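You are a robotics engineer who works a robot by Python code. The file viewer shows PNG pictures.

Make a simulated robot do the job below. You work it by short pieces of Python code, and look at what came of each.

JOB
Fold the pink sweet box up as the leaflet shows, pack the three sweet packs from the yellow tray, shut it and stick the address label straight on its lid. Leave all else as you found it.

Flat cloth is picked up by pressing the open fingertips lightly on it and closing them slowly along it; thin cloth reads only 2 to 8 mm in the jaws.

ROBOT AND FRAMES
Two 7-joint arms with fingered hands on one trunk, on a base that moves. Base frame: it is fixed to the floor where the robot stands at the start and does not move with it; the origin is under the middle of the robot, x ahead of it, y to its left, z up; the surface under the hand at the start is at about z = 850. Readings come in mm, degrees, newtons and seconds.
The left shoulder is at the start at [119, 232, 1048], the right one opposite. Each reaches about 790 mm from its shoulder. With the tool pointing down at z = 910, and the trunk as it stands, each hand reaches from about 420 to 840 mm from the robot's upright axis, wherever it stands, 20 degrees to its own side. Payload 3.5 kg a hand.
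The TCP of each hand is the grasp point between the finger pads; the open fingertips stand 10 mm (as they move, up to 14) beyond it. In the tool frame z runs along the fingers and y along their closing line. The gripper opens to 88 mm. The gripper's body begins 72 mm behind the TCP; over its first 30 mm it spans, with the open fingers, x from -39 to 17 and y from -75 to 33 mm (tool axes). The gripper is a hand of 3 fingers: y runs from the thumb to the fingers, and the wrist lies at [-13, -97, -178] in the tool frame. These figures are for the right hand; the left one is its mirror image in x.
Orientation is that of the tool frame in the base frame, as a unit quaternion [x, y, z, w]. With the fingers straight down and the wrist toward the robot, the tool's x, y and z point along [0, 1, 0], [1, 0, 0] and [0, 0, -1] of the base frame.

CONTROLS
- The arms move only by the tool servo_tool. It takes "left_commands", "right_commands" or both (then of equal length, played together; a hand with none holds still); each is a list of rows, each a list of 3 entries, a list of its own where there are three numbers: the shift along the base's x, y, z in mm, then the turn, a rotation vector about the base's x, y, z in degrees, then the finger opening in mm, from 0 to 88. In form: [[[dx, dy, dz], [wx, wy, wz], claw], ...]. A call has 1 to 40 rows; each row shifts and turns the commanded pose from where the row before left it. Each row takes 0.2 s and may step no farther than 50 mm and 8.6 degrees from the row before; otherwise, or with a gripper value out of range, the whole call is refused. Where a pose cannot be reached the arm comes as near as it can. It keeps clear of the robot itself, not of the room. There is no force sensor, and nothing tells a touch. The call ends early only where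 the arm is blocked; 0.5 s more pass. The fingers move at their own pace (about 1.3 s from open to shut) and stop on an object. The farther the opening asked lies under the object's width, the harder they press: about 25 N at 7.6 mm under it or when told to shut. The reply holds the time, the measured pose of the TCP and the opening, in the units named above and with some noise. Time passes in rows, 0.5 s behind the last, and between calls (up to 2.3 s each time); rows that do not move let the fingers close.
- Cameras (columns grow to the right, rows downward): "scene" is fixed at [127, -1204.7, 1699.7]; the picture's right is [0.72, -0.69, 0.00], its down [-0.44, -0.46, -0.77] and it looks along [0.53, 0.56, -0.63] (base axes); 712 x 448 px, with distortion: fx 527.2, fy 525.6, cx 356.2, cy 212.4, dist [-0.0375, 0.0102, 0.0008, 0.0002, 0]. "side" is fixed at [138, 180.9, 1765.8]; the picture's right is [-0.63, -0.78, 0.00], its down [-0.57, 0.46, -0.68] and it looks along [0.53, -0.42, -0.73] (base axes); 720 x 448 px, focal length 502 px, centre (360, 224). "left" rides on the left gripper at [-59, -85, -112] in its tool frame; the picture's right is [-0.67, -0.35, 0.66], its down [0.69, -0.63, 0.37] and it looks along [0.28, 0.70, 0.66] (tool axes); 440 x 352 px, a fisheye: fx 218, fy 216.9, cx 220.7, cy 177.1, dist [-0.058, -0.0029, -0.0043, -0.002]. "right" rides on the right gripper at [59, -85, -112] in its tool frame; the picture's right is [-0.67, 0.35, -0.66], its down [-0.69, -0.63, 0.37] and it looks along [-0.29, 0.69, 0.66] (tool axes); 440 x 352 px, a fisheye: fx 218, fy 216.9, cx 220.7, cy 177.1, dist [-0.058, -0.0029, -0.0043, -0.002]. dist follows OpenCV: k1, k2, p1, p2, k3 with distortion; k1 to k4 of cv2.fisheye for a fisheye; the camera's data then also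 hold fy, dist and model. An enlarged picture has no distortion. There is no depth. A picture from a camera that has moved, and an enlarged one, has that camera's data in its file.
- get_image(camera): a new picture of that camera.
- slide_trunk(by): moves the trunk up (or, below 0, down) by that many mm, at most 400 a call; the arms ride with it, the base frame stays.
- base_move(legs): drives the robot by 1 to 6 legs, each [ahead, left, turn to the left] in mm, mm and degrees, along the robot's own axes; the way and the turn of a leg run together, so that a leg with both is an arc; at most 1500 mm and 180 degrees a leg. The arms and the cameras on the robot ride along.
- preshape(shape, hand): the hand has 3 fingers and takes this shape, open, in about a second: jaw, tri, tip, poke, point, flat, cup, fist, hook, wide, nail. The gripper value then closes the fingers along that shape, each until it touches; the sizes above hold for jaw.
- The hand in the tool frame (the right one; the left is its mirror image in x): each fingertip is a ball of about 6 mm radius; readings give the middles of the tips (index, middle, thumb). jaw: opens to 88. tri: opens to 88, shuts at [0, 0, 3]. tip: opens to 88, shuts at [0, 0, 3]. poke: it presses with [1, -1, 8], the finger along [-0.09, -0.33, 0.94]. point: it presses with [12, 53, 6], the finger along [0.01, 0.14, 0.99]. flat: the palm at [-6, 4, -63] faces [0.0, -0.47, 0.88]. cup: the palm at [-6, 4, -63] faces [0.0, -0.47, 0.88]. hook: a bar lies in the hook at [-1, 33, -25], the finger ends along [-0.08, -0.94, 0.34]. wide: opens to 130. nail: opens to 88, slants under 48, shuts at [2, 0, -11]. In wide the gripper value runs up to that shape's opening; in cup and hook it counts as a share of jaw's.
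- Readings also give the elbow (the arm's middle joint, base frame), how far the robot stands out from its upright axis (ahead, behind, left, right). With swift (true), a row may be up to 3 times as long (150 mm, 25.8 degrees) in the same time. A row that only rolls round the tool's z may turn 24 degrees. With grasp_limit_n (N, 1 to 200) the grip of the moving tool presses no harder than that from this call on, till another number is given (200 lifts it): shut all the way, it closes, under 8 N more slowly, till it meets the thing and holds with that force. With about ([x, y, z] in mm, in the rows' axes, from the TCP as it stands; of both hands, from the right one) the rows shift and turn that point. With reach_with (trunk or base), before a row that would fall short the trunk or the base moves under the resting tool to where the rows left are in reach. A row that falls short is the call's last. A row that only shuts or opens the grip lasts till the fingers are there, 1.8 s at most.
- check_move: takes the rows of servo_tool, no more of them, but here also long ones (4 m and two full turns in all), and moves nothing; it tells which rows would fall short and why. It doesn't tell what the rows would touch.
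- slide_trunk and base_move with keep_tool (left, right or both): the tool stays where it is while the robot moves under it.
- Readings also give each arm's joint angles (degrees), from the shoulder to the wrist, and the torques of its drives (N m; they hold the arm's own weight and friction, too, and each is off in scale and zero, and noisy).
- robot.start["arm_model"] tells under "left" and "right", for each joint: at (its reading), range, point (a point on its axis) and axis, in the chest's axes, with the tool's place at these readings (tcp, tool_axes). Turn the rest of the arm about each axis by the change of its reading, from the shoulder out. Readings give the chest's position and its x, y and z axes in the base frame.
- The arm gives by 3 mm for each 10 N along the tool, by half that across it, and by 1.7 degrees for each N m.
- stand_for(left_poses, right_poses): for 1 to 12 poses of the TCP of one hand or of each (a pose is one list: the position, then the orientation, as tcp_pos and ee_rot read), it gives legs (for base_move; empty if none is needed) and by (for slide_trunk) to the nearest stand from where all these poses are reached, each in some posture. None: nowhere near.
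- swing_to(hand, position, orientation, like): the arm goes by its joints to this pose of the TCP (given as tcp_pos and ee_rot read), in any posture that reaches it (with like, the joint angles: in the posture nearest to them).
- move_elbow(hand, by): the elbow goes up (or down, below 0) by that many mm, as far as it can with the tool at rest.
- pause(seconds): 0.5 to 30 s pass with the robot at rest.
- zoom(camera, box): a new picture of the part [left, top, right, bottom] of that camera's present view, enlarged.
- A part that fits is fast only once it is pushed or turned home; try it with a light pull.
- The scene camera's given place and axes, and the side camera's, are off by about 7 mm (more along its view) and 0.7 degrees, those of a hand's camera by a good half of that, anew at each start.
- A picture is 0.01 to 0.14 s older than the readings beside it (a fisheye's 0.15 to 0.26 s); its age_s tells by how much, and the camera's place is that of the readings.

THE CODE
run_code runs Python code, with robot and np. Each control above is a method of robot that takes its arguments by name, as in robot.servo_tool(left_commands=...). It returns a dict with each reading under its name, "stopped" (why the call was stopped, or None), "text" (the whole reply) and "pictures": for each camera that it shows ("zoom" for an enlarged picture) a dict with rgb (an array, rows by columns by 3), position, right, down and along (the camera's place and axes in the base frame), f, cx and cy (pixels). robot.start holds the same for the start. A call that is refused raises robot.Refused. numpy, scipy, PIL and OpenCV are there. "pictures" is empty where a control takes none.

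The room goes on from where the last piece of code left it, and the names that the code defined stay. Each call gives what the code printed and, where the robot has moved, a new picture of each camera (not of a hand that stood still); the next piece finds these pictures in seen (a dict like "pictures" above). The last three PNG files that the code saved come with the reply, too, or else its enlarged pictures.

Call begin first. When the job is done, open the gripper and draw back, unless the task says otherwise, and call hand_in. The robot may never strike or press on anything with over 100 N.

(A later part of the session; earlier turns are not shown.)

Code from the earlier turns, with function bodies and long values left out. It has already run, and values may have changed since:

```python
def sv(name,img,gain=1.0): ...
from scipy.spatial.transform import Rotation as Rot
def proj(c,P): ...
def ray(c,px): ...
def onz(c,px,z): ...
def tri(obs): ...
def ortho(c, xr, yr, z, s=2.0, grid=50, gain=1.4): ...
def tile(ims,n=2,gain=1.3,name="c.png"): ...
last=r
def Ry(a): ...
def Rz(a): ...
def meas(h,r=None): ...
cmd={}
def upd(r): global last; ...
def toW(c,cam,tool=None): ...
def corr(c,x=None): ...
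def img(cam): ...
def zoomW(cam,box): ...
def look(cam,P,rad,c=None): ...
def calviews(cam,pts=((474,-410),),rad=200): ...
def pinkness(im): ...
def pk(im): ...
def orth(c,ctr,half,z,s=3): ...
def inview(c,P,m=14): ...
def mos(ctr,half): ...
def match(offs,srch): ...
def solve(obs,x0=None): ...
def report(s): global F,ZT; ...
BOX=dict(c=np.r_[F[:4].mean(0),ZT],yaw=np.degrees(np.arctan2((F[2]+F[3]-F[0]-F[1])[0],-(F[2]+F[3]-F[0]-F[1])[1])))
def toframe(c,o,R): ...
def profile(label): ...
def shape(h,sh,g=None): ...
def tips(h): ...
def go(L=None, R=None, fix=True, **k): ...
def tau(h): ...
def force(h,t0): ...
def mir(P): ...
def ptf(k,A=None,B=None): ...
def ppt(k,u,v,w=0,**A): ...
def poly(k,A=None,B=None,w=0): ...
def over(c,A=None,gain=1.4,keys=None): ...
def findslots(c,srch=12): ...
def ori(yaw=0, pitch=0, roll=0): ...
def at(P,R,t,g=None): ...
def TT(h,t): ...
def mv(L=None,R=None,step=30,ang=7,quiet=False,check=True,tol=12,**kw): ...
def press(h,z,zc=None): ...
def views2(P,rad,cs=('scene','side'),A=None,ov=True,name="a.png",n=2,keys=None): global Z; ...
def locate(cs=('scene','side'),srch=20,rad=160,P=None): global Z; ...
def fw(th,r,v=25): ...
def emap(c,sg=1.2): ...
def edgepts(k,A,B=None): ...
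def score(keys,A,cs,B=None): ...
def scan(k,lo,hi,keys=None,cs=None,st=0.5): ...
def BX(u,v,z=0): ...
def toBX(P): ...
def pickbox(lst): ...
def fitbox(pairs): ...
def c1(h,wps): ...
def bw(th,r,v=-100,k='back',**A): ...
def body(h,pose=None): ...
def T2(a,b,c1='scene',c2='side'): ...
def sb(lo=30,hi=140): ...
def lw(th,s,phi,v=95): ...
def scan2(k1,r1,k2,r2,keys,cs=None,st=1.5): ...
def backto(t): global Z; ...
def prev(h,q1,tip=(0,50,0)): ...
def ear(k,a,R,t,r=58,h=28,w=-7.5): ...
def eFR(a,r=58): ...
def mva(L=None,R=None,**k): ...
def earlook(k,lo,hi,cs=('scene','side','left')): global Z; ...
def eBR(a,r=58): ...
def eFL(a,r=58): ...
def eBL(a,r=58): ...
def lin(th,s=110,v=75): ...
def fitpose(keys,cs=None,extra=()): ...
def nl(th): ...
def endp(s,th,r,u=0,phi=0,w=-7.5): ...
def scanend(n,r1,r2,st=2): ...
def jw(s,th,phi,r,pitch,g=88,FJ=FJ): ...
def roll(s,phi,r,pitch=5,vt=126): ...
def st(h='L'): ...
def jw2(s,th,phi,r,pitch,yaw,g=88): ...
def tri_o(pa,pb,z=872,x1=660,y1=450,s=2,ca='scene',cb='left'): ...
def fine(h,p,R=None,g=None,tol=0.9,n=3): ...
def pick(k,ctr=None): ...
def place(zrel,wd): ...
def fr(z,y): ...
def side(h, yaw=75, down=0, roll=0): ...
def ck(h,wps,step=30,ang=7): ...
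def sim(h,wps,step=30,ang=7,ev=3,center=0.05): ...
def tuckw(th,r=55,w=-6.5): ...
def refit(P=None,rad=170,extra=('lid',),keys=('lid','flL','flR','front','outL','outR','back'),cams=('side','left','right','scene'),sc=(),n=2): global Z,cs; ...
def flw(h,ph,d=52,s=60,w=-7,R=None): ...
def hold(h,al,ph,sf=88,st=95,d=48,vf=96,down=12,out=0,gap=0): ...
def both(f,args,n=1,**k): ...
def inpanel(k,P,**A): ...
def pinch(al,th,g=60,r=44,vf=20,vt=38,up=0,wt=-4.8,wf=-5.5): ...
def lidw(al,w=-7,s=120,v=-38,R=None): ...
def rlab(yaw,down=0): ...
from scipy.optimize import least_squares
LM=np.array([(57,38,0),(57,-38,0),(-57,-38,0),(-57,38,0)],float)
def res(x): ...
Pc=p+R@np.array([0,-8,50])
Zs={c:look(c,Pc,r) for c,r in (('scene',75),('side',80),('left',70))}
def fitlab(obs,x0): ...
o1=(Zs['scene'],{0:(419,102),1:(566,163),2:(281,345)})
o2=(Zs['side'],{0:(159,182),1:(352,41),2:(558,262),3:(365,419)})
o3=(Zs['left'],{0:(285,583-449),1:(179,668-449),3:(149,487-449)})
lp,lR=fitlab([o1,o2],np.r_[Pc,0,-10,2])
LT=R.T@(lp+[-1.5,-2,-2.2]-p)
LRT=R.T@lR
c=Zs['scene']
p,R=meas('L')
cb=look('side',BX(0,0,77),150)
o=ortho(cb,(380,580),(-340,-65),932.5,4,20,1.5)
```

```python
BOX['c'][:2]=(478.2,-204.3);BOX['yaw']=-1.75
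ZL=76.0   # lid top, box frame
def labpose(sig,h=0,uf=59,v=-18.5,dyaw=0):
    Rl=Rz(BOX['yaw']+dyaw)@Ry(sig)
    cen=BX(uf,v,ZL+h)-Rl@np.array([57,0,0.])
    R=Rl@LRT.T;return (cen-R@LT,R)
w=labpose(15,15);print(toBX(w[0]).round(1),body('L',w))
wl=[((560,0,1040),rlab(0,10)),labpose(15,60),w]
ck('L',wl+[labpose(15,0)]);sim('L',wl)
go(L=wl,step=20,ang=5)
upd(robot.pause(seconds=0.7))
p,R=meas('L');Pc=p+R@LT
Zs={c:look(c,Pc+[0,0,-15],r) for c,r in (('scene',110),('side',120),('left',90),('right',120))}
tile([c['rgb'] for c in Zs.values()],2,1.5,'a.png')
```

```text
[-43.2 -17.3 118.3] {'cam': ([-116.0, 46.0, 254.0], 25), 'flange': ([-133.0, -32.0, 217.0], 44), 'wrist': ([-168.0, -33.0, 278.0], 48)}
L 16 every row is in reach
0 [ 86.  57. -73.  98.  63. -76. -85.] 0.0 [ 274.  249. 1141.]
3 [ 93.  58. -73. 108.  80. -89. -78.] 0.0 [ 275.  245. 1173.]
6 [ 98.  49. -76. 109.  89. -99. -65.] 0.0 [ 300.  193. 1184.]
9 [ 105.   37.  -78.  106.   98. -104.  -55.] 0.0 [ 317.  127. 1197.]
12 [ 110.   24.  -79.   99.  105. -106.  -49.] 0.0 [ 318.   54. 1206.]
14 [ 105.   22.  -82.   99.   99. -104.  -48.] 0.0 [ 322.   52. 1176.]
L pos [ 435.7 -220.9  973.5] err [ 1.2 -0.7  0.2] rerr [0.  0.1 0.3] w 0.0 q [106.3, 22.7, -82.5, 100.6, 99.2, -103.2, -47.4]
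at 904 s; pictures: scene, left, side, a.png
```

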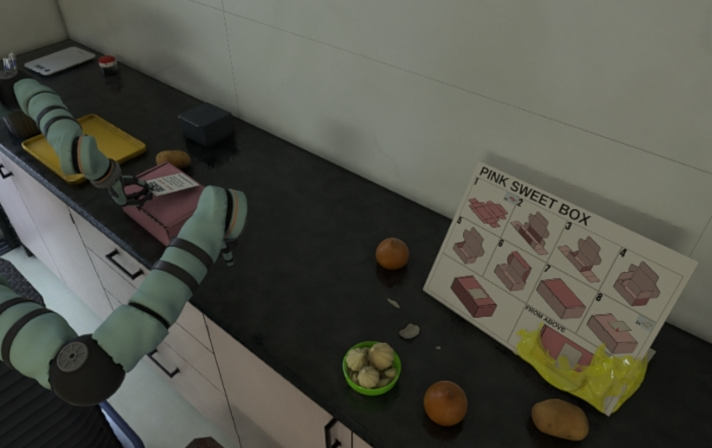

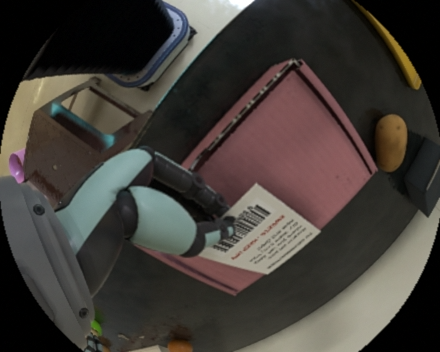

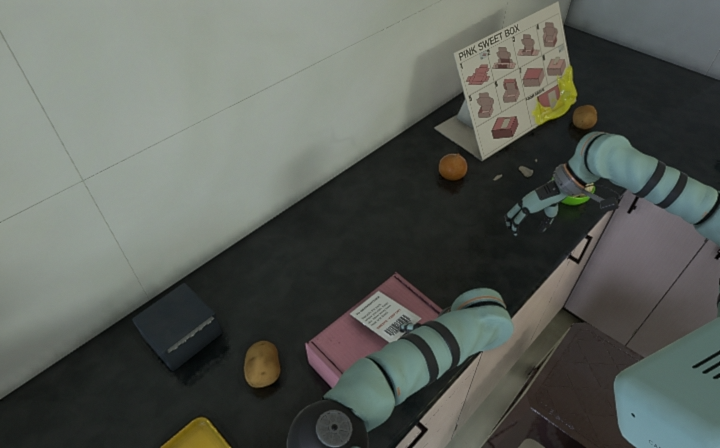

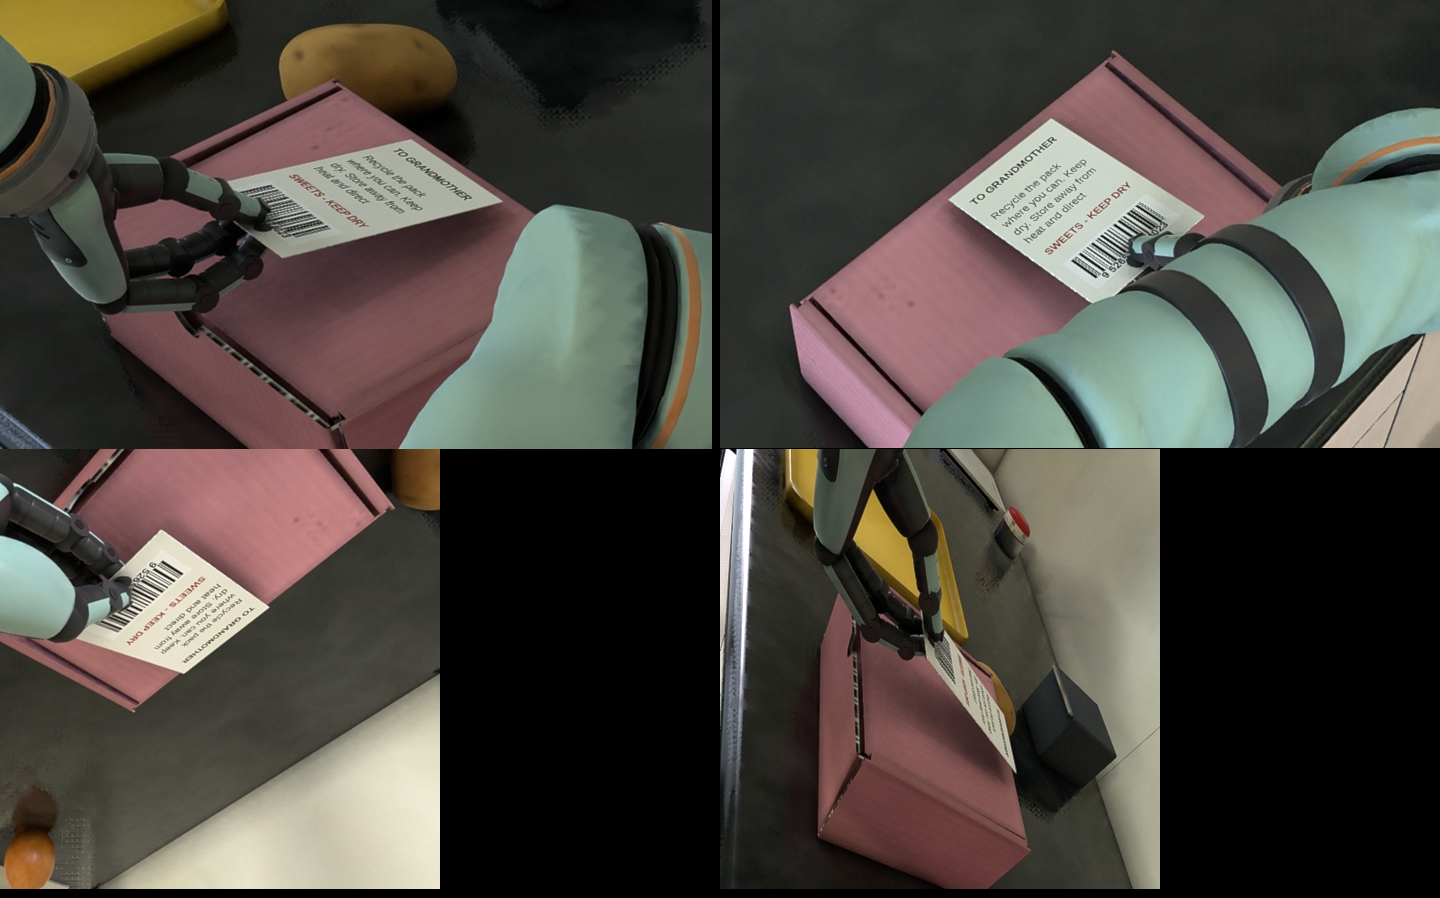

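```python
o1=(Zs['scene'],{0:(409,139),1:(502,202),2:(279,258)});o2=(Zs['side'],{0:(229,201),1:(332,118),2:(484,216),3:(370,302)})
lp,lR=fitlab([o1,o2],np.r_[Pc,0,15,-2]);print(toBX(lp).round(1),Rot.from_matrix(lR).as_euler('ZYX',degrees=True).round(1))
print([toBX(lR@q+lp).round(1) for q in LM])
print('BL corner',toBX(tri([(Zs['scene'],(334,79)),(Zs['side'],(71,305))])[0]).round(1))
print('BR corner',toBX(tri([(Zs['right'],(310,400)),(Zs['side'],(393,51))])[0]).round(1))
# hand camera: both label and box edge in one picture
c=Zs['left'];a=onz(c,(389,509-449),855+78);b=onz(c,(134,711-449),855+78);print(toBX(a).round(1),toBX(b).round(1))
lp2,lR2=fitlab([(c,{0:(269,607-449),1:(184,674-449),3:(161,530-449)})],np.r_[Pc,0,15,-2]);print(toBX(lp2).round(1),Rot.from_matrix(lR2).as_euler('ZYX',degrees=True).round(1))
```

```text
res [ 3.  -1.3  0.3  1.8  0.4 -3.8 -1.7 -2.5 -0.6  2.6 -0.9  0.8  5.8  3.6]
[  7.2 -15.2 107.5] [-2.4 16.1  1.4]
[array([62.6, 22.2, 92.6]), array([ 61.2, -53.8,  90.8]), array([-48.3, -52.5, 122.3]), array([-46.9,  23.4, 124.2])]
BL corner [ 76.9 117.9  77.6]
BR corner [  76.6 -119.1   79.2]
[ 72.  112.3  78. ] [  73.8 -120.1   78. ]
res [ 0. -0.  0.  0. -0.  0.]
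[  5.2 -17.9 105.8] [-1.9 15.  -0.4]
at 904 s; pictures: none, as the robot has not moved
```

```python
o2=(Zs['side'],{0:(229,201),1:(332,118),2:(484,216)})
lp,lR=fitlab([o1,o2],np.r_[Pc,0,15,-2]);print(toBX(lp).round(1),Rot.from_matrix(lR).as_euler('ZYX',degrees=True).round(1))
print([toBX(lR@q+lp).round(1) for q in LM])
RPN=ori(83,0)
def pin(z,u=50,v=-18.5): # z = height of the tips' underside over the lid
    return (BX(u+1.5,v,ZL+z+9),RPN)
wr=[(BX(40,-200,170),ori(75,0),40),(BX(55,-40,150),RPN),pin(25)]
ck('R',wr+[pin(0)]);sim('R',wr+[pin(0)]);print(body('R',pin(0)))
```

```text
res [ 0.7  0.4 -0.4 -0.7  0.9 -0.9  0.  -0.6 -0.4  1.1  1.5  1. ]
[  6.2 -15.7 107. ] [-1.8 14.9  0. ]
[array([61.3, 22.2, 92.3]), array([ 61.2, -53.8,  92.3]), array([-49. , -53.7, 121.6]), array([-48.9,  22.3, 121.7])]
R 16 every row is in reach
0 [ 33.  84.  -7.  98. 134. -89.  -9.] 0.0 [  97. -682. 1107.]
3 [ 55.  71. -21.  90. 134. -99.  -7.] 0.0 [ 177. -645. 1092.]
6 [  70.   58.  -30.   76.  134. -108.  -11.] 0.0 [ 246. -586. 1095.]
9 [  74.   49.  -33.   75.  129. -105.   -9.] 0.0 [ 277. -542. 1088.]
12 [  79.   38.  -37.   69.  124. -102.  -10.] 0.0 [ 302. -486. 1086.]
15 [ 73.  33. -38.  69. 115. -96. -14.] 0.0 [ 297. -474. 1048.]
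{'cam': ([-23.0, -106.0, 206.0], 25), 'flange': ([59.0, -74.0, 207.0], 44), 'wrist': ([56.0, -116.0, 263.0], 48)}
at 904 s; pictures: scene, side
```

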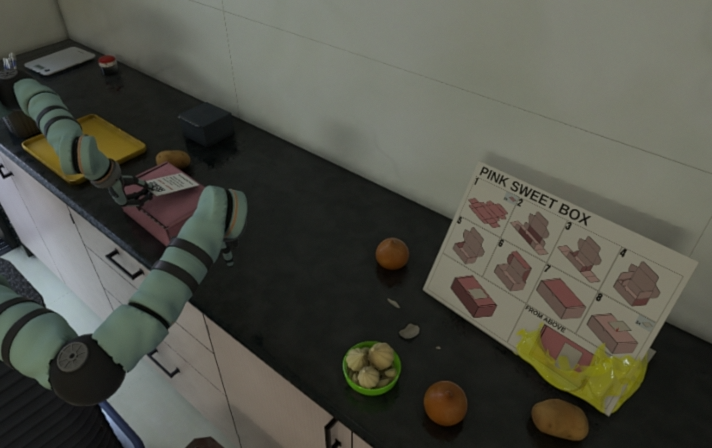

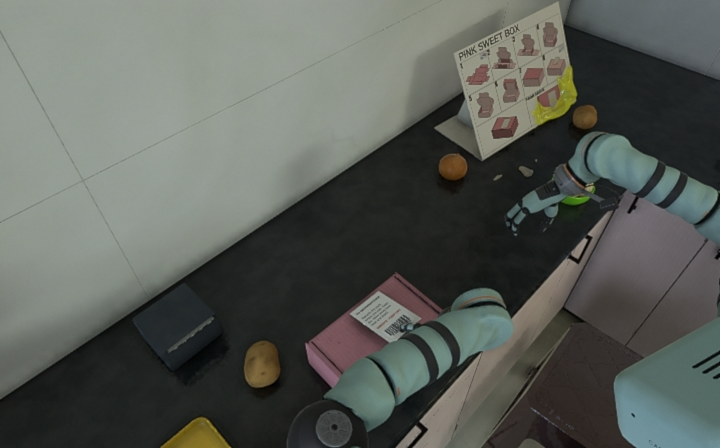

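```python
p0,R0=meas('L');PL=p0+Rz(BOX['yaw'])@np.array([-2,-3,-14.7])
go(R=wr,step=25)
fine('L',PL+[0,0,3],R0,tol=0.7,n=3)
upd(robot.pause(seconds=0.5))
p,R=meas('L');Pc=p+R@LT
Zs={c:look(c,Pc+[0,0,-10],r) for c,r in (('scene',90),('side',110),('left',80),('right',80))}
tile([c['rgb'] for c in Zs.values()],2,1.5,'a.png');print([toBX(t).round(1) for t in tips('R')],[toBX(t).round(1) for t in tips('L')])
```

```text
R pos [ 531.5 -223.9  963.7] err [ 2.4  0.5 -1.3] rerr [ 0.1 -0.4  0. ] w 38.9 q [75.0, 34.6, -36.4, 71.6, 117.3, -98.3, -10.6]
L pos [ 434.2 -222.8  962.6] err [0.6 1.  0.9] rerr [0.1 0.2 0.2] w 0.0 q [106.1, 21.5, -83.4, 100.1, 98.6, -103.1, -46.2]
[array([ 51.7,   8.7, 105.7]), array([ 66.4,   7.1, 106.3]), array([ 51.2, -43.8, 105.6])] [array([-42. , -14.7, 102.4]), array([-42.7, -28.9, 103. ]), array([-39.7, -18.9, 110.7])]
at 912 s; pictures: scene, right, left, side, a.png
```

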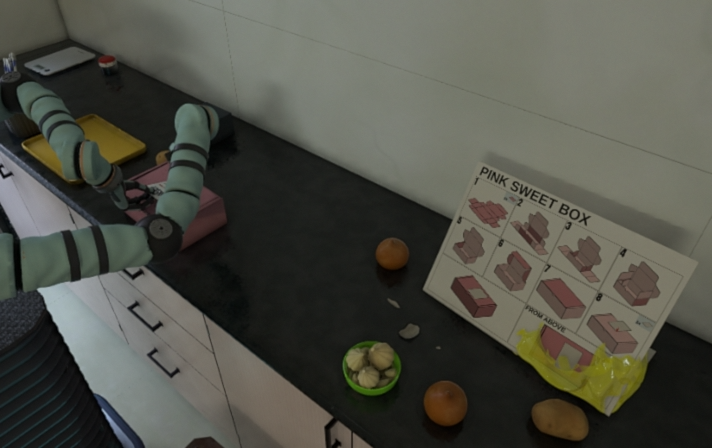

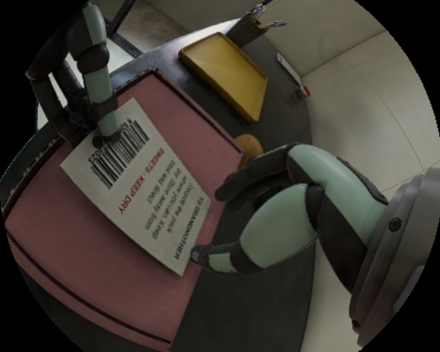

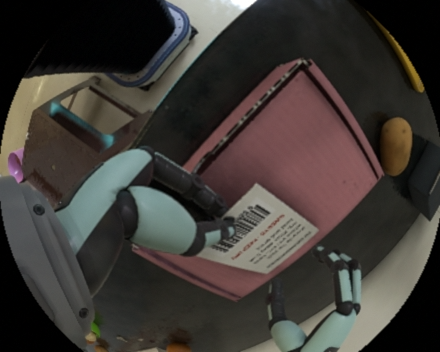

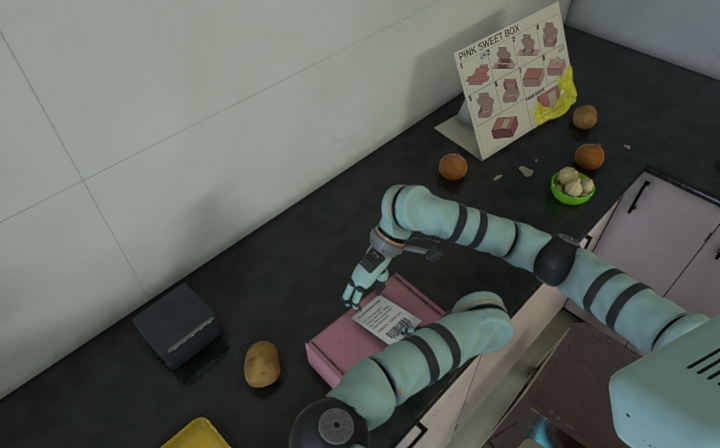

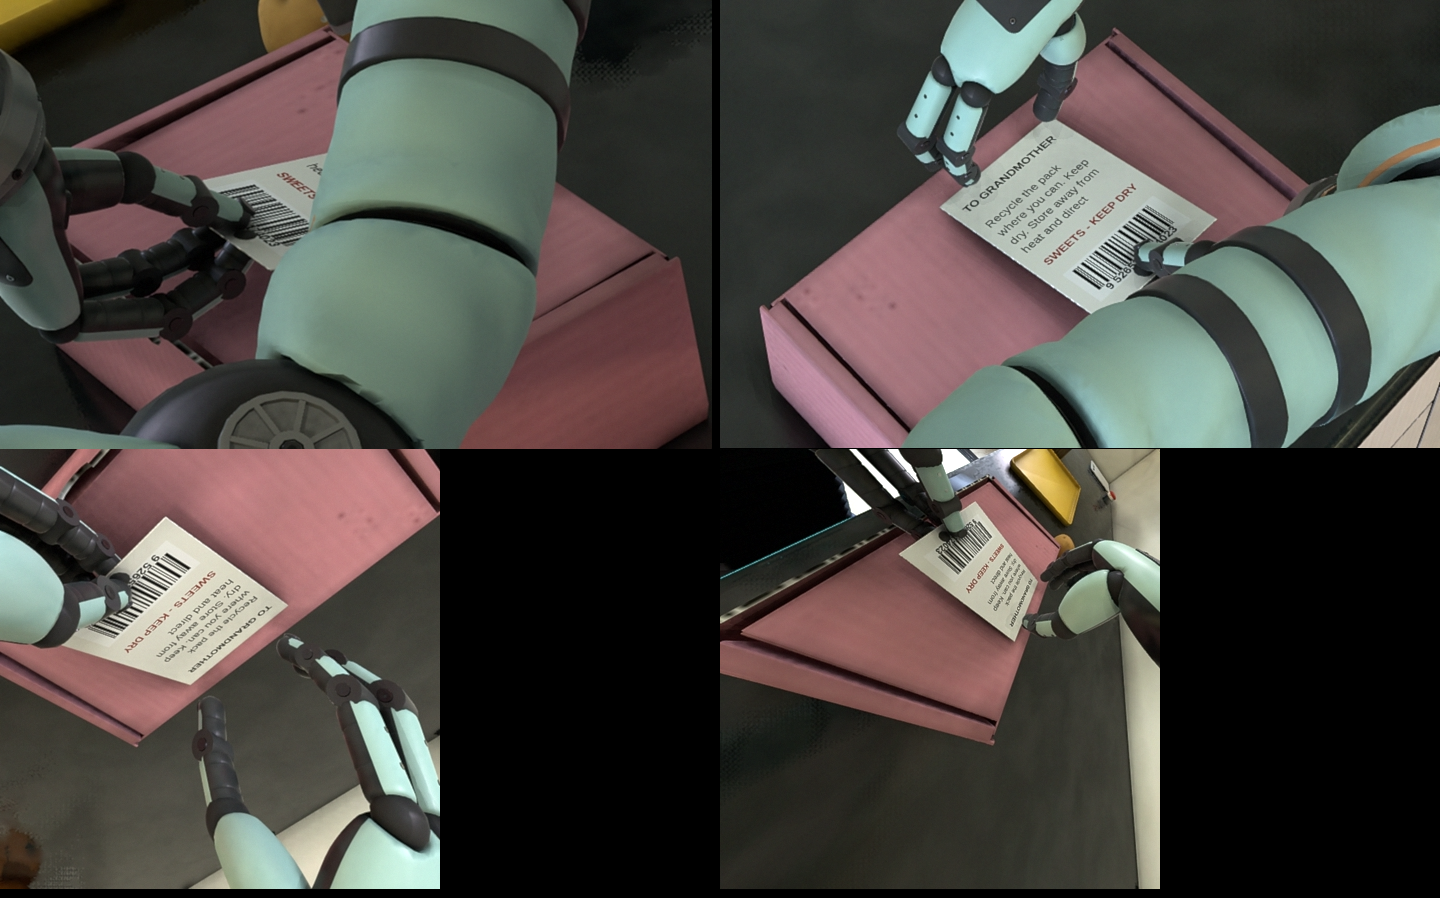

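```python
mva(L=[(PL+[0,0,-0.5],R0,None,3)],step=5)
pr=BX(48.5,-18.5,86.8)
fine('R',pr+[0,0,7],RPN,n=2)
mva(R=[(pr,RPN,None,4)],step=3)
upd(robot.pause(seconds=0.5))
p,R=meas('L');Pc=p+R@LT
Zs={c:look(c,Pc+[0,0,-10],r) for c,r in (('scene',90),('side',110),('left',80),('right',80))}
tile([c['rgb'] for c in Zs.values()],2,1.5,'a.png');print([toBX(t).round(1) for t in tips('R')],[toBX(t).round(1) for t in tips('L')])
```

```text
L pos [ 432.1 -224.4  959. ] err [-1.5 -0.6  0.8] rerr [0.1 0.2 0.2] w 0.0 q [105.7, 21.2, -83.6, 100.0, 98.1, -102.9, -46.0]
R pos [ 527.3 -226.6  950.4] err [ 1.2 -2.4  1.6] rerr [-0.2  0.1  0.1] w 38.9 q [73.3, 34.7, -36.7, 72.6, 116.4, -97.6, -11.0]
R pos [ 526.7 -222.7  945.4] err [0.6 1.5 3.6] rerr [ 0.1  0.1 -0.3] w 40.1 q [72.7, 34.2, -36.6, 72.7, 115.5, -96.4, -11.3]
[array([45.7, 10.7, 87. ]), array([61.6,  8.2, 88.2]), array([ 47.3, -44.9,  88.1])] [array([-44.5, -16.2,  98.8]), array([-45. , -31.1,  98.5]), array([-42.2, -20.4, 107.1])]
at 916 s; pictures: scene, right, left, side, a.png
```

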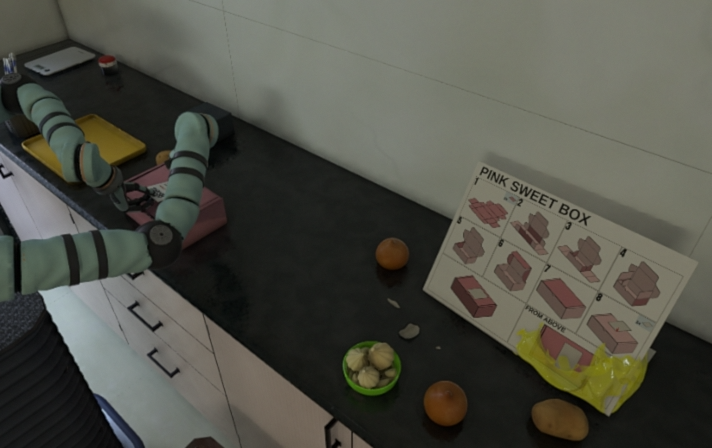

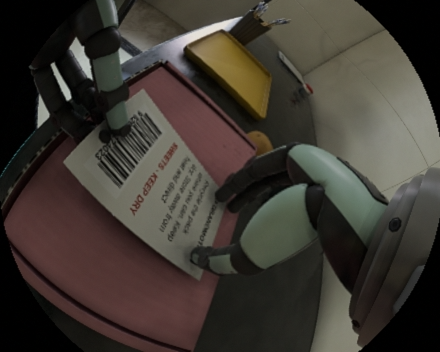

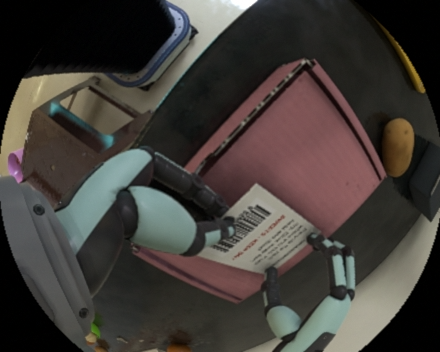

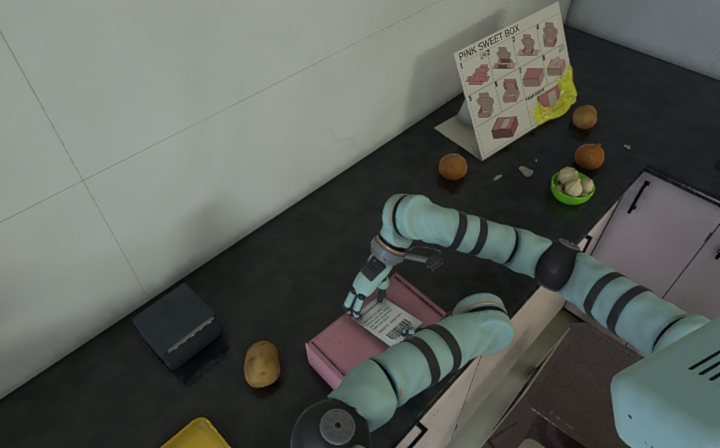

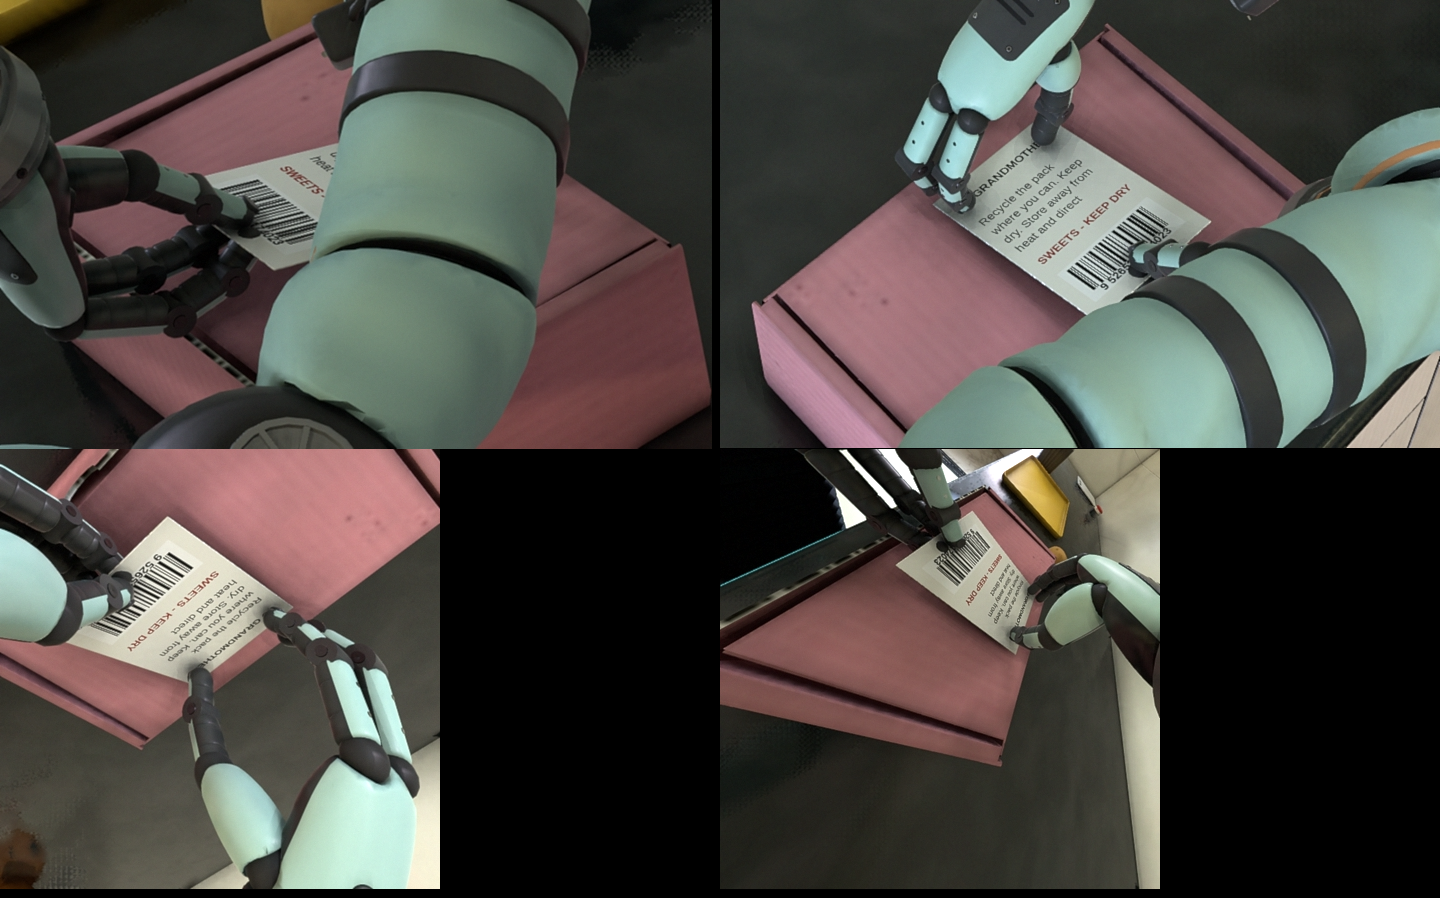

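```python
p,R=cmd['L']
mv(L=[(p+[0,0,4],R,14,2)],step=5);upd(robot.pause(seconds=0.6));print(last['left_fingertips'])
Zs={c:look(c,Pc+[0,0,-10],r) for c,r in (('left',80),('right',80))}
B=Rz(BOX['yaw'])
p,R=cmd['L'];pR,RR_=cmd['R']
mv(L=[(p+B@np.array([-6,0,0]),R,None,2),(p+B@np.array([-14,0,0]),R,None,3),(p+B@np.array([-26,0,1]),R,None,3)],R=[(pR,RR_,None,2),(pR+[0,0,-1],RR_,None,3),(pR+[0,0,-3],RR_,None,3)],step=6)
upd(robot.pause(seconds=0.7))
Zs2={c:look(c,Pc+[0,0,-10],r) for c,r in (('scene',90),('side',110),('left',80),('right',80))}
tile([c['rgb'] for c in Zs.values()],2,1.5,'b.png')
tile([c['rgb'] for c in Zs2.values()],2,1.5,'a.png');print([toBX(t).round(1) for t in tips('R')],[toBX(t).round(1) for t in tips('L')])
```

```text
L pos [ 432.4 -222.9  962.8] err [-1.3  0.9  0.6] rerr [0.  0.  0.3] w 9.0 q [106.0, 21.5, -83.4, 100.2, 98.6, -103.0, -46.1]
[[-5.3, 16.1, 2.5], [8.4, 15.2, 2.2], [-0.3, -13.7, 3.0]]
L pos [ 407.6 -221.6  964.1] err [0.  1.4 0.9] rerr [ 0.  -0.   0.2] w 15.6 q [107.9, 21.3, -84.5, 104.7, 100.2, -104.1, -40.5]
R pos [ 526.1 -222.7  940.5] err [0.  1.6 1.7] rerr [ 0.4  0.1 -0.2] w 39.9 q [72.2, 34.2, -36.7, 72.9, 115.2, -96.1, -11.5]
[array([45.3,  9.6, 82.4]), array([61. ,  8. , 82.8]), array([ 46.8, -43.4,  82.9])] [array([-72.4, -14.4,  95.1]), array([-71.2, -28.1,  96.4]), array([-61.6, -19.3, 120.3])]
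at 921 s; pictures: scene, right, left, side, b.png, a.png
```

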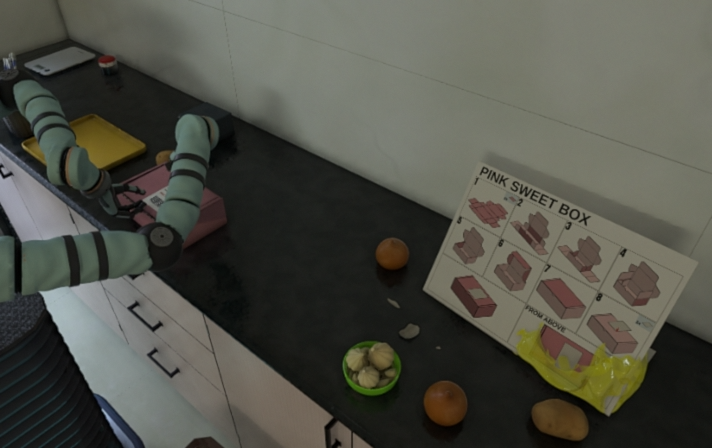

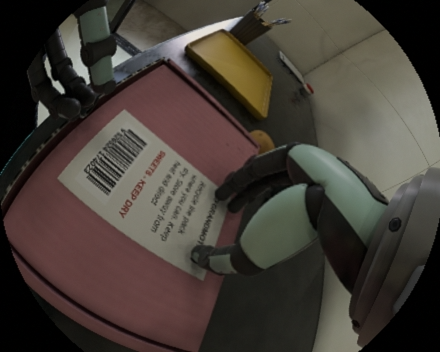

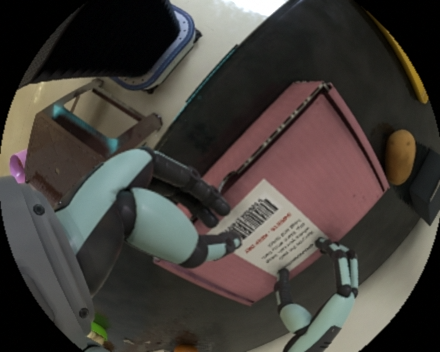

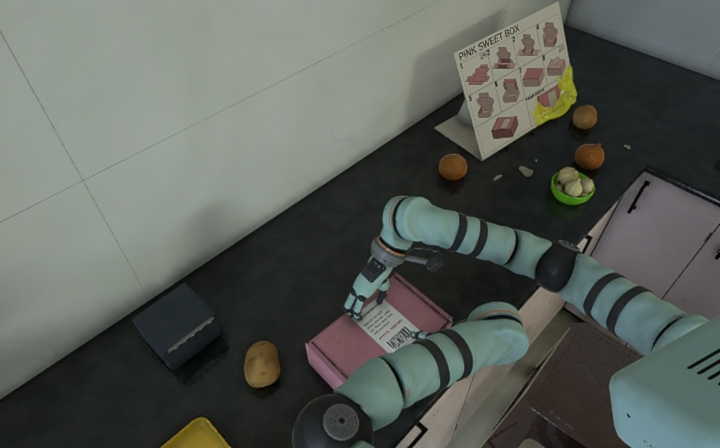

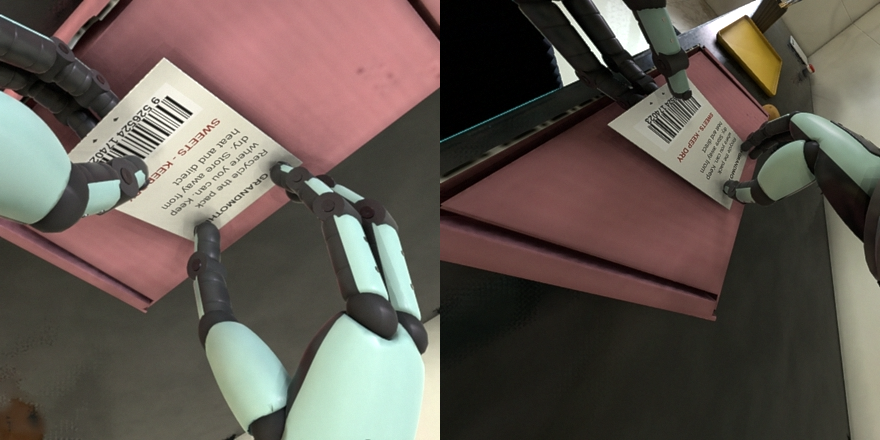

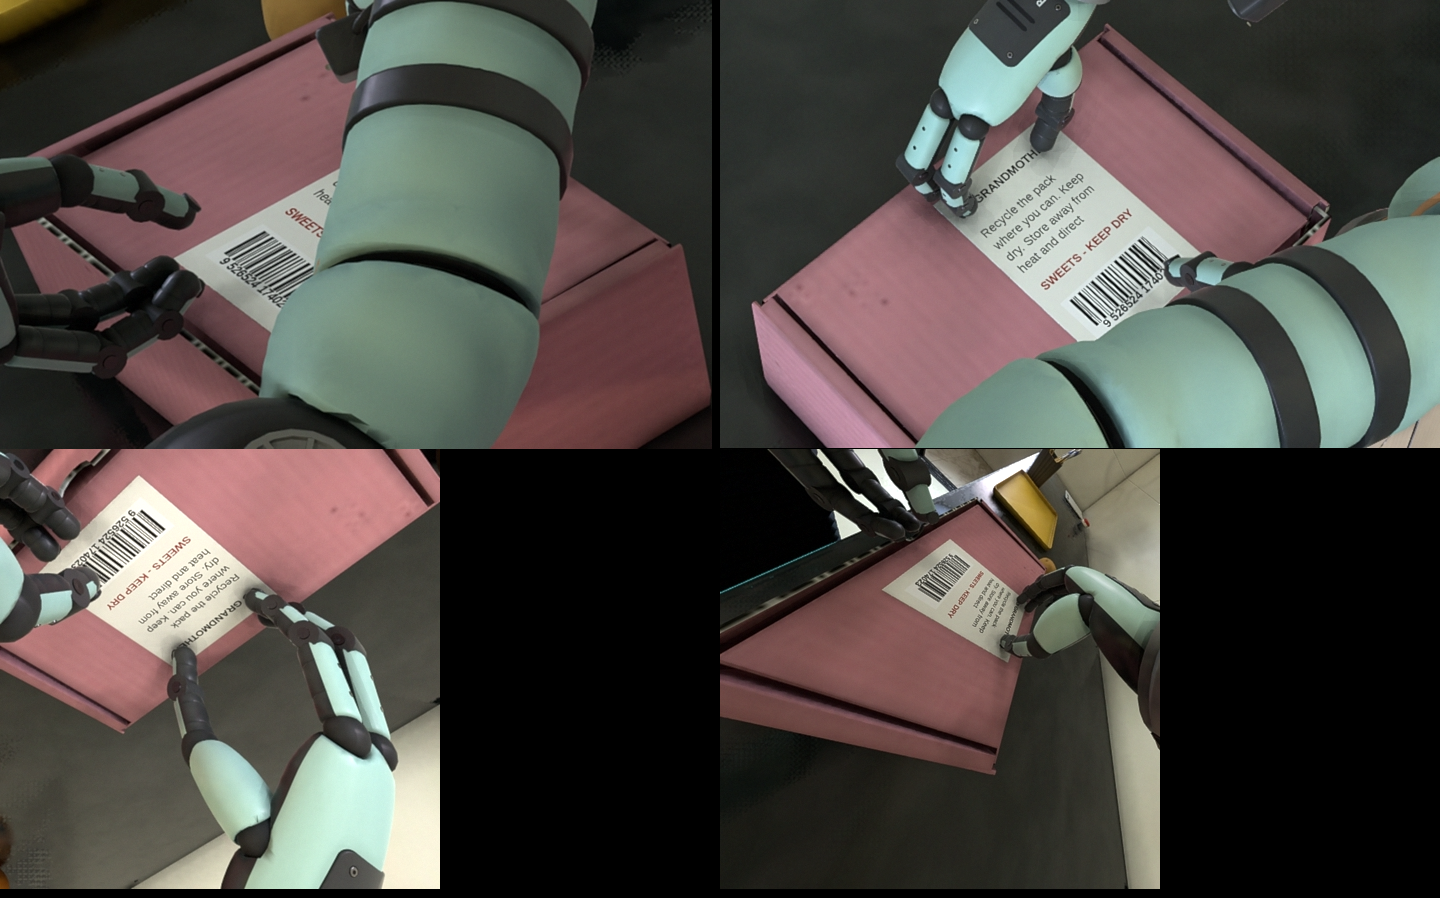

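```python
p,R=cmd['L']
mva(L=[(p+[-10,0,30],R),(p+[10,120,90],R,40),((500,120,1080),R)],step=25)
p,R=meas('R');mva(R=[(p+[0,0,12],R),(p+[0,0,45],R)],step=8)
cb=look('side',BX(0,0,77),150)
o=ortho(cb,(380,580),(-340,-65),932.5,4,20,1.5);sv('a.png',o)
```

```text
L pos [ 497.   120.2 1078.3] err [-3.   0.2 -1.7] rerr [ 0.   0.  -0.1] w 40.3 q [92.3, 82.8, -64.1, 115.9, 109.9, -94.0, -97.2]
R pos [ 525.1 -222.   983.9] err [-1.4 -1.9 -1.7] rerr [-0.3  0.2  0. ] w 40.4 q [76.8, 36.3, -36.6, 73.7, 120.0, -99.7, -7.1]
at 928 s; pictures: scene, right, left, side, a.png
```

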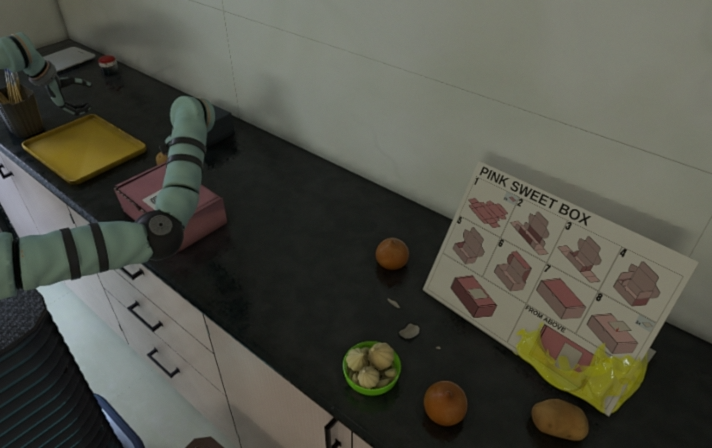

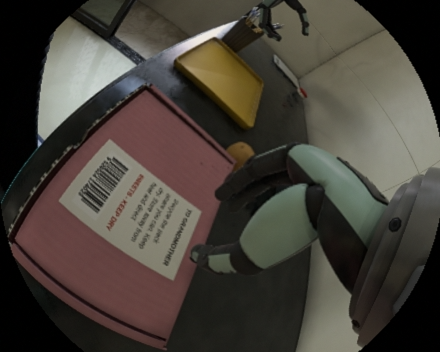

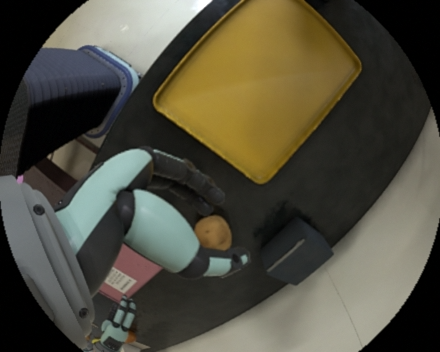

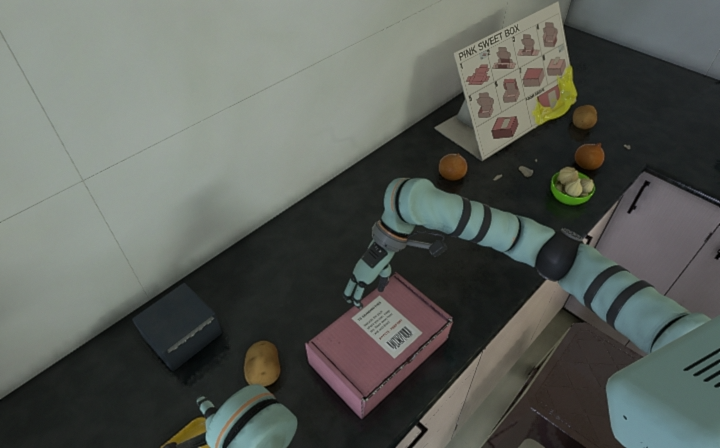

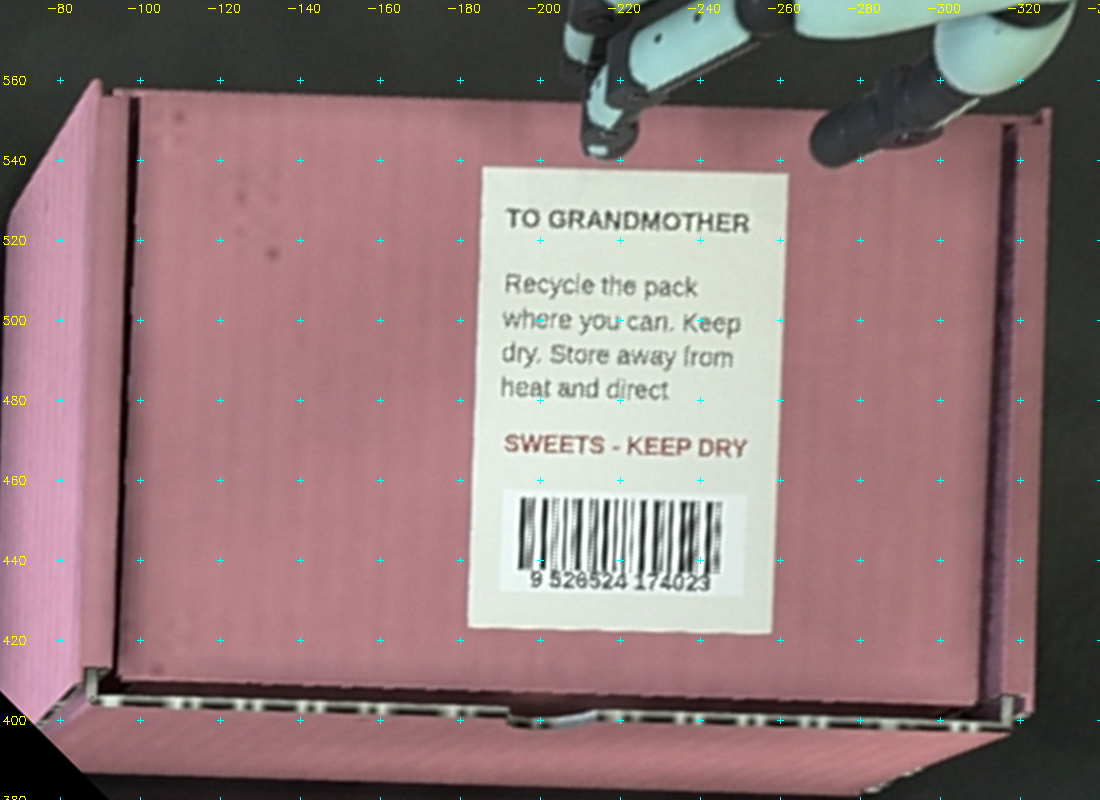

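```python
RPN=ori(83,0)
def dab(u,dz,v=-17.5,t=1.5):
    P=BX(u,v,85.5)
    mva(R=[(P+[0,0,12],RPN)],step=15,quiet=True);fine('R',P+[0,0,6],RPN,n=1)
    t0=tau('R')
    mva(R=[(P+[0,0,-dz],RPN,None,4)],step=3,quiet=True);upd(robot.pause(seconds=t))
    print(u,'force',force('R',t0).round(1),[toBX(x).round(1) for x in tips('R')])
    im=look('side',BX(0,0,70),130)['rgb']
    mva(R=[(P+[0,0,14],RPN)],step=8,quiet=True)
    return im
ims=[dab(40,5),dab(18,5),dab(0,6)]
tile(ims,2,1.4,'a.png')
```

```text
R pos [ 517.1 -222.9  945.6] err [-0.6  0.1 -0.9] rerr [ 0.2 -0.4  0.4] w 40.4 q [71.7, 35.9, -36.7, 76.8, 115.8, -96.2, -9.8]
40 force [3.6 0.9 7.5] [array([36.8,  9. , 83.7]), array([51.7,  7.4, 84.3]), array([ 37.7, -43.5,  84.9])]
R pos [ 496.8 -223.6  946.8] err [ 1.1 -1.2  0.3] rerr [ 0.2 -0.1  0.1] w 39.4 q [69.8, 38.3, -37.1, 83.5, 115.8, -95.4, -5.9]
18 force [ 1.6 -0.8  7.8] [array([14.8, 11. , 80.9]), array([29.3,  8.8, 81.7]), array([ 14.9, -41.5,  81.1])]
R pos [ 478.8 -221.9  946.4] err [ 1.2 -0.1 -0.1] rerr [0.1 0.1 0.4] w 39.2 q [68.5, 39.8, -37.7, 88.6, 115.6, -94.6, -3.1]
0 force [ 2.2 -1.5 11.7] [array([-2.7, 11.7, 79.7]), array([11.5,  8.3, 79.8]), array([ -3.7, -41.8,  81.4])]
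at 944 s; pictures: scene, right, side, a.png
```

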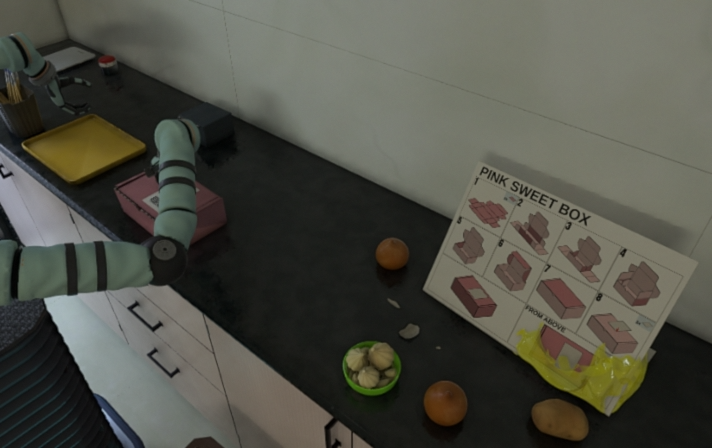

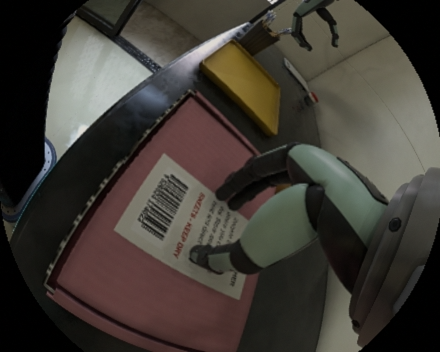

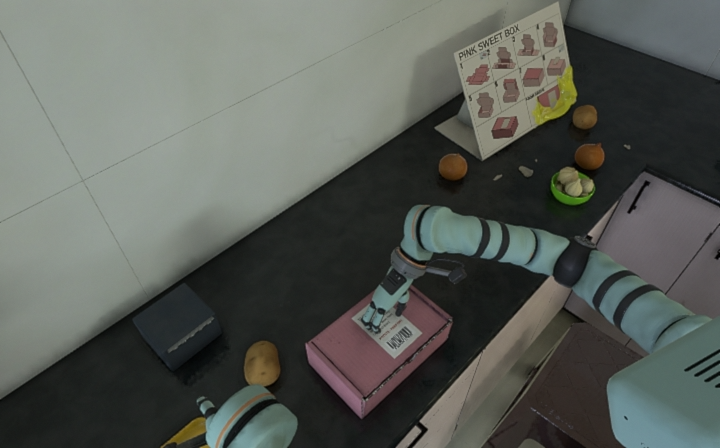

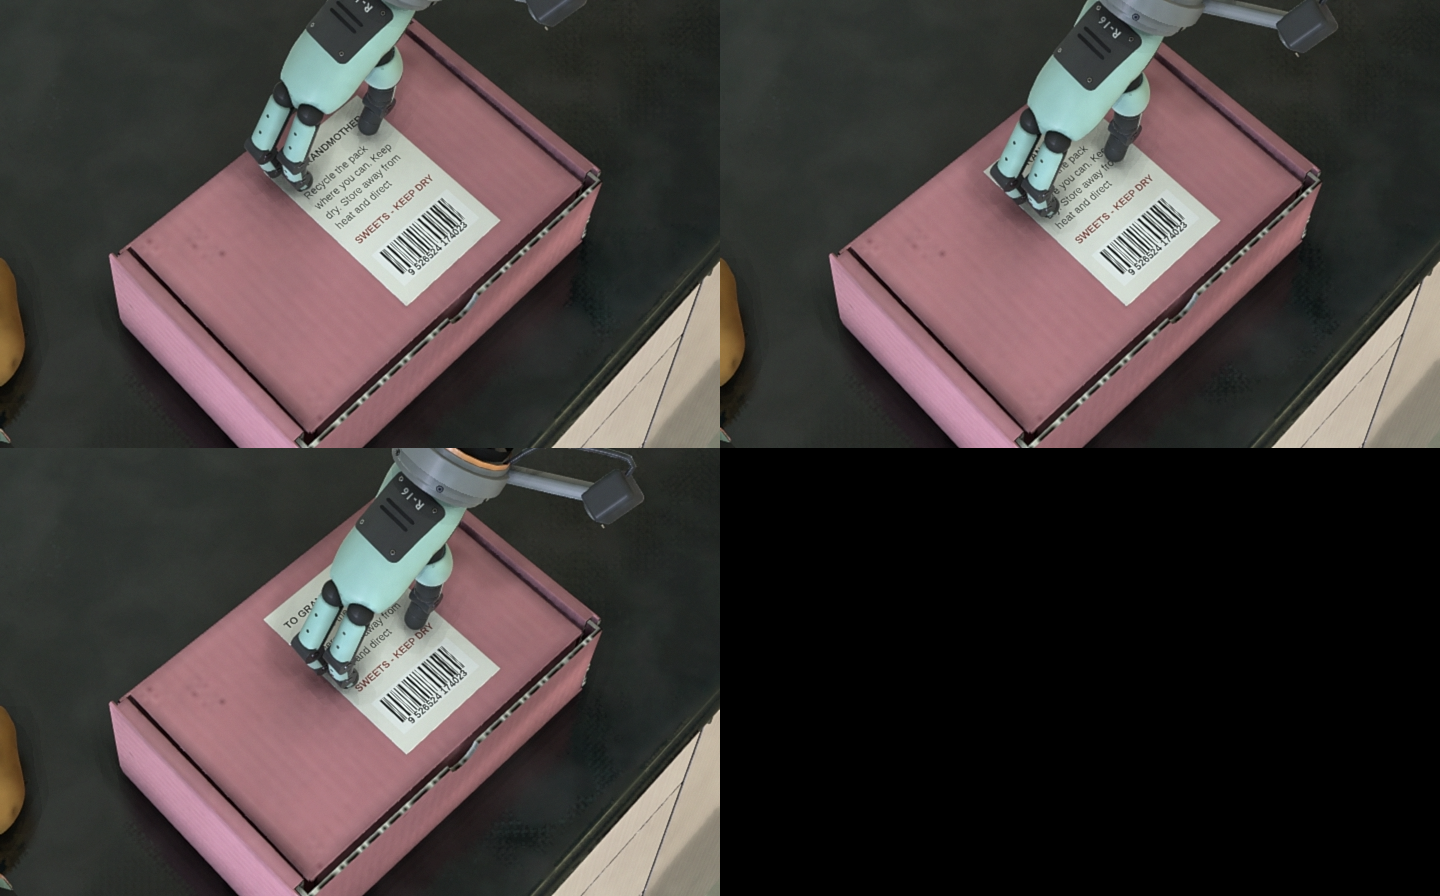

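```python
ims=[dab(-22,7),dab(-42,7.5)]
mv(R=[(None,None,10,1)],quiet=True)
ims+=[dab(-35,7.5),dab(0,7,t=2),dab(38,6.5)]
p,R=meas('R');mva(R=[(p+[0,-10,35],R)],step=15)
cb=look('side',BX(0,0,77),150)
o=ortho(cb,(380,580),(-340,-65),932.5,4,20,1.5);sv('a.png',o)
```

```text
R pos [ 457.6 -221.4  947.3] err [ 1.9 -0.3  0.8] rerr [-0.4 -0.2 -0.1] w 41.1 q [66.9, 42.2, -38.4, 95.4, 114.5, -93.2, 1.0]
-22 force [1.  0.5 7.7] [array([-26.1,   8.8,  80. ]), array([-11.9,   6.4,  79.6]), array([-25.3, -43.6,  82.1])]
R pos [ 437.4 -221.4  946.4] err [ 1.8 -0.9 -0.1] rerr [ 0.   0.2 -0.1] w 40.3 q [64.7, 43.4, -37.7, 100.3, 114.3, -93.2, 3.9]
-42 force [ 0.1 -2.2 12.5] [array([-46.5,  10.4,  77. ]), array([-31.7,   8.1,  78.3]), array([-46.7, -43.1,  78.9])]
R pos [ 442.1 -223.4  948.6] err [-0.6 -2.6  2.1] rerr [0.4 0.2 0.4] w 9.2 q [65.3, 43.1, -37.8, 98.6, 114.8, -93.1, 2.2]
-35 force [1.1 1.1 9.2] [array([-39.2,  -3.5,  79.2]), array([-25.7,  -6.2,  78.9]), array([-36. , -22.9,  80.5])]
R pos [ 478.3 -222.1  945.1] err [ 0.6 -0.3 -1.4] rerr [ 0.   0.  -0.1] w 10.4 q [67.7, 39.7, -37.5, 88.8, 114.7, -94.5, -3.0]
0 force [-0.3 -0.7 11.1] [array([-3.7, -6.8, 80.2]), array([10.5, -7.5, 80.3]), array([ -0.6, -29.5,  80.5])]
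R pos [ 514.4 -224.4  943.8] err [-1.3 -1.4 -2.7] rerr [-0.1  0.2  0. ] w 10.7 q [71.6, 36.2, -37.6, 76.9, 116.1, -95.8, -9.5]
38 force [-2.8 -3.4 12.8] [array([34.2, -5.6, 83. ]), array([48.8, -6.6, 82.2]), array([ 36.2, -28.6,  83.8])]
R pos [ 518.2 -235.1  984. ] err [ 1.8 -1.7  0.9] rerr [0. 0. 0.] w 10.2 q [75.5, 38.7, -37.2, 76.5, 120.6, -99.2, -7.3]
at 974 s; pictures: scene, right, side, a.png
```

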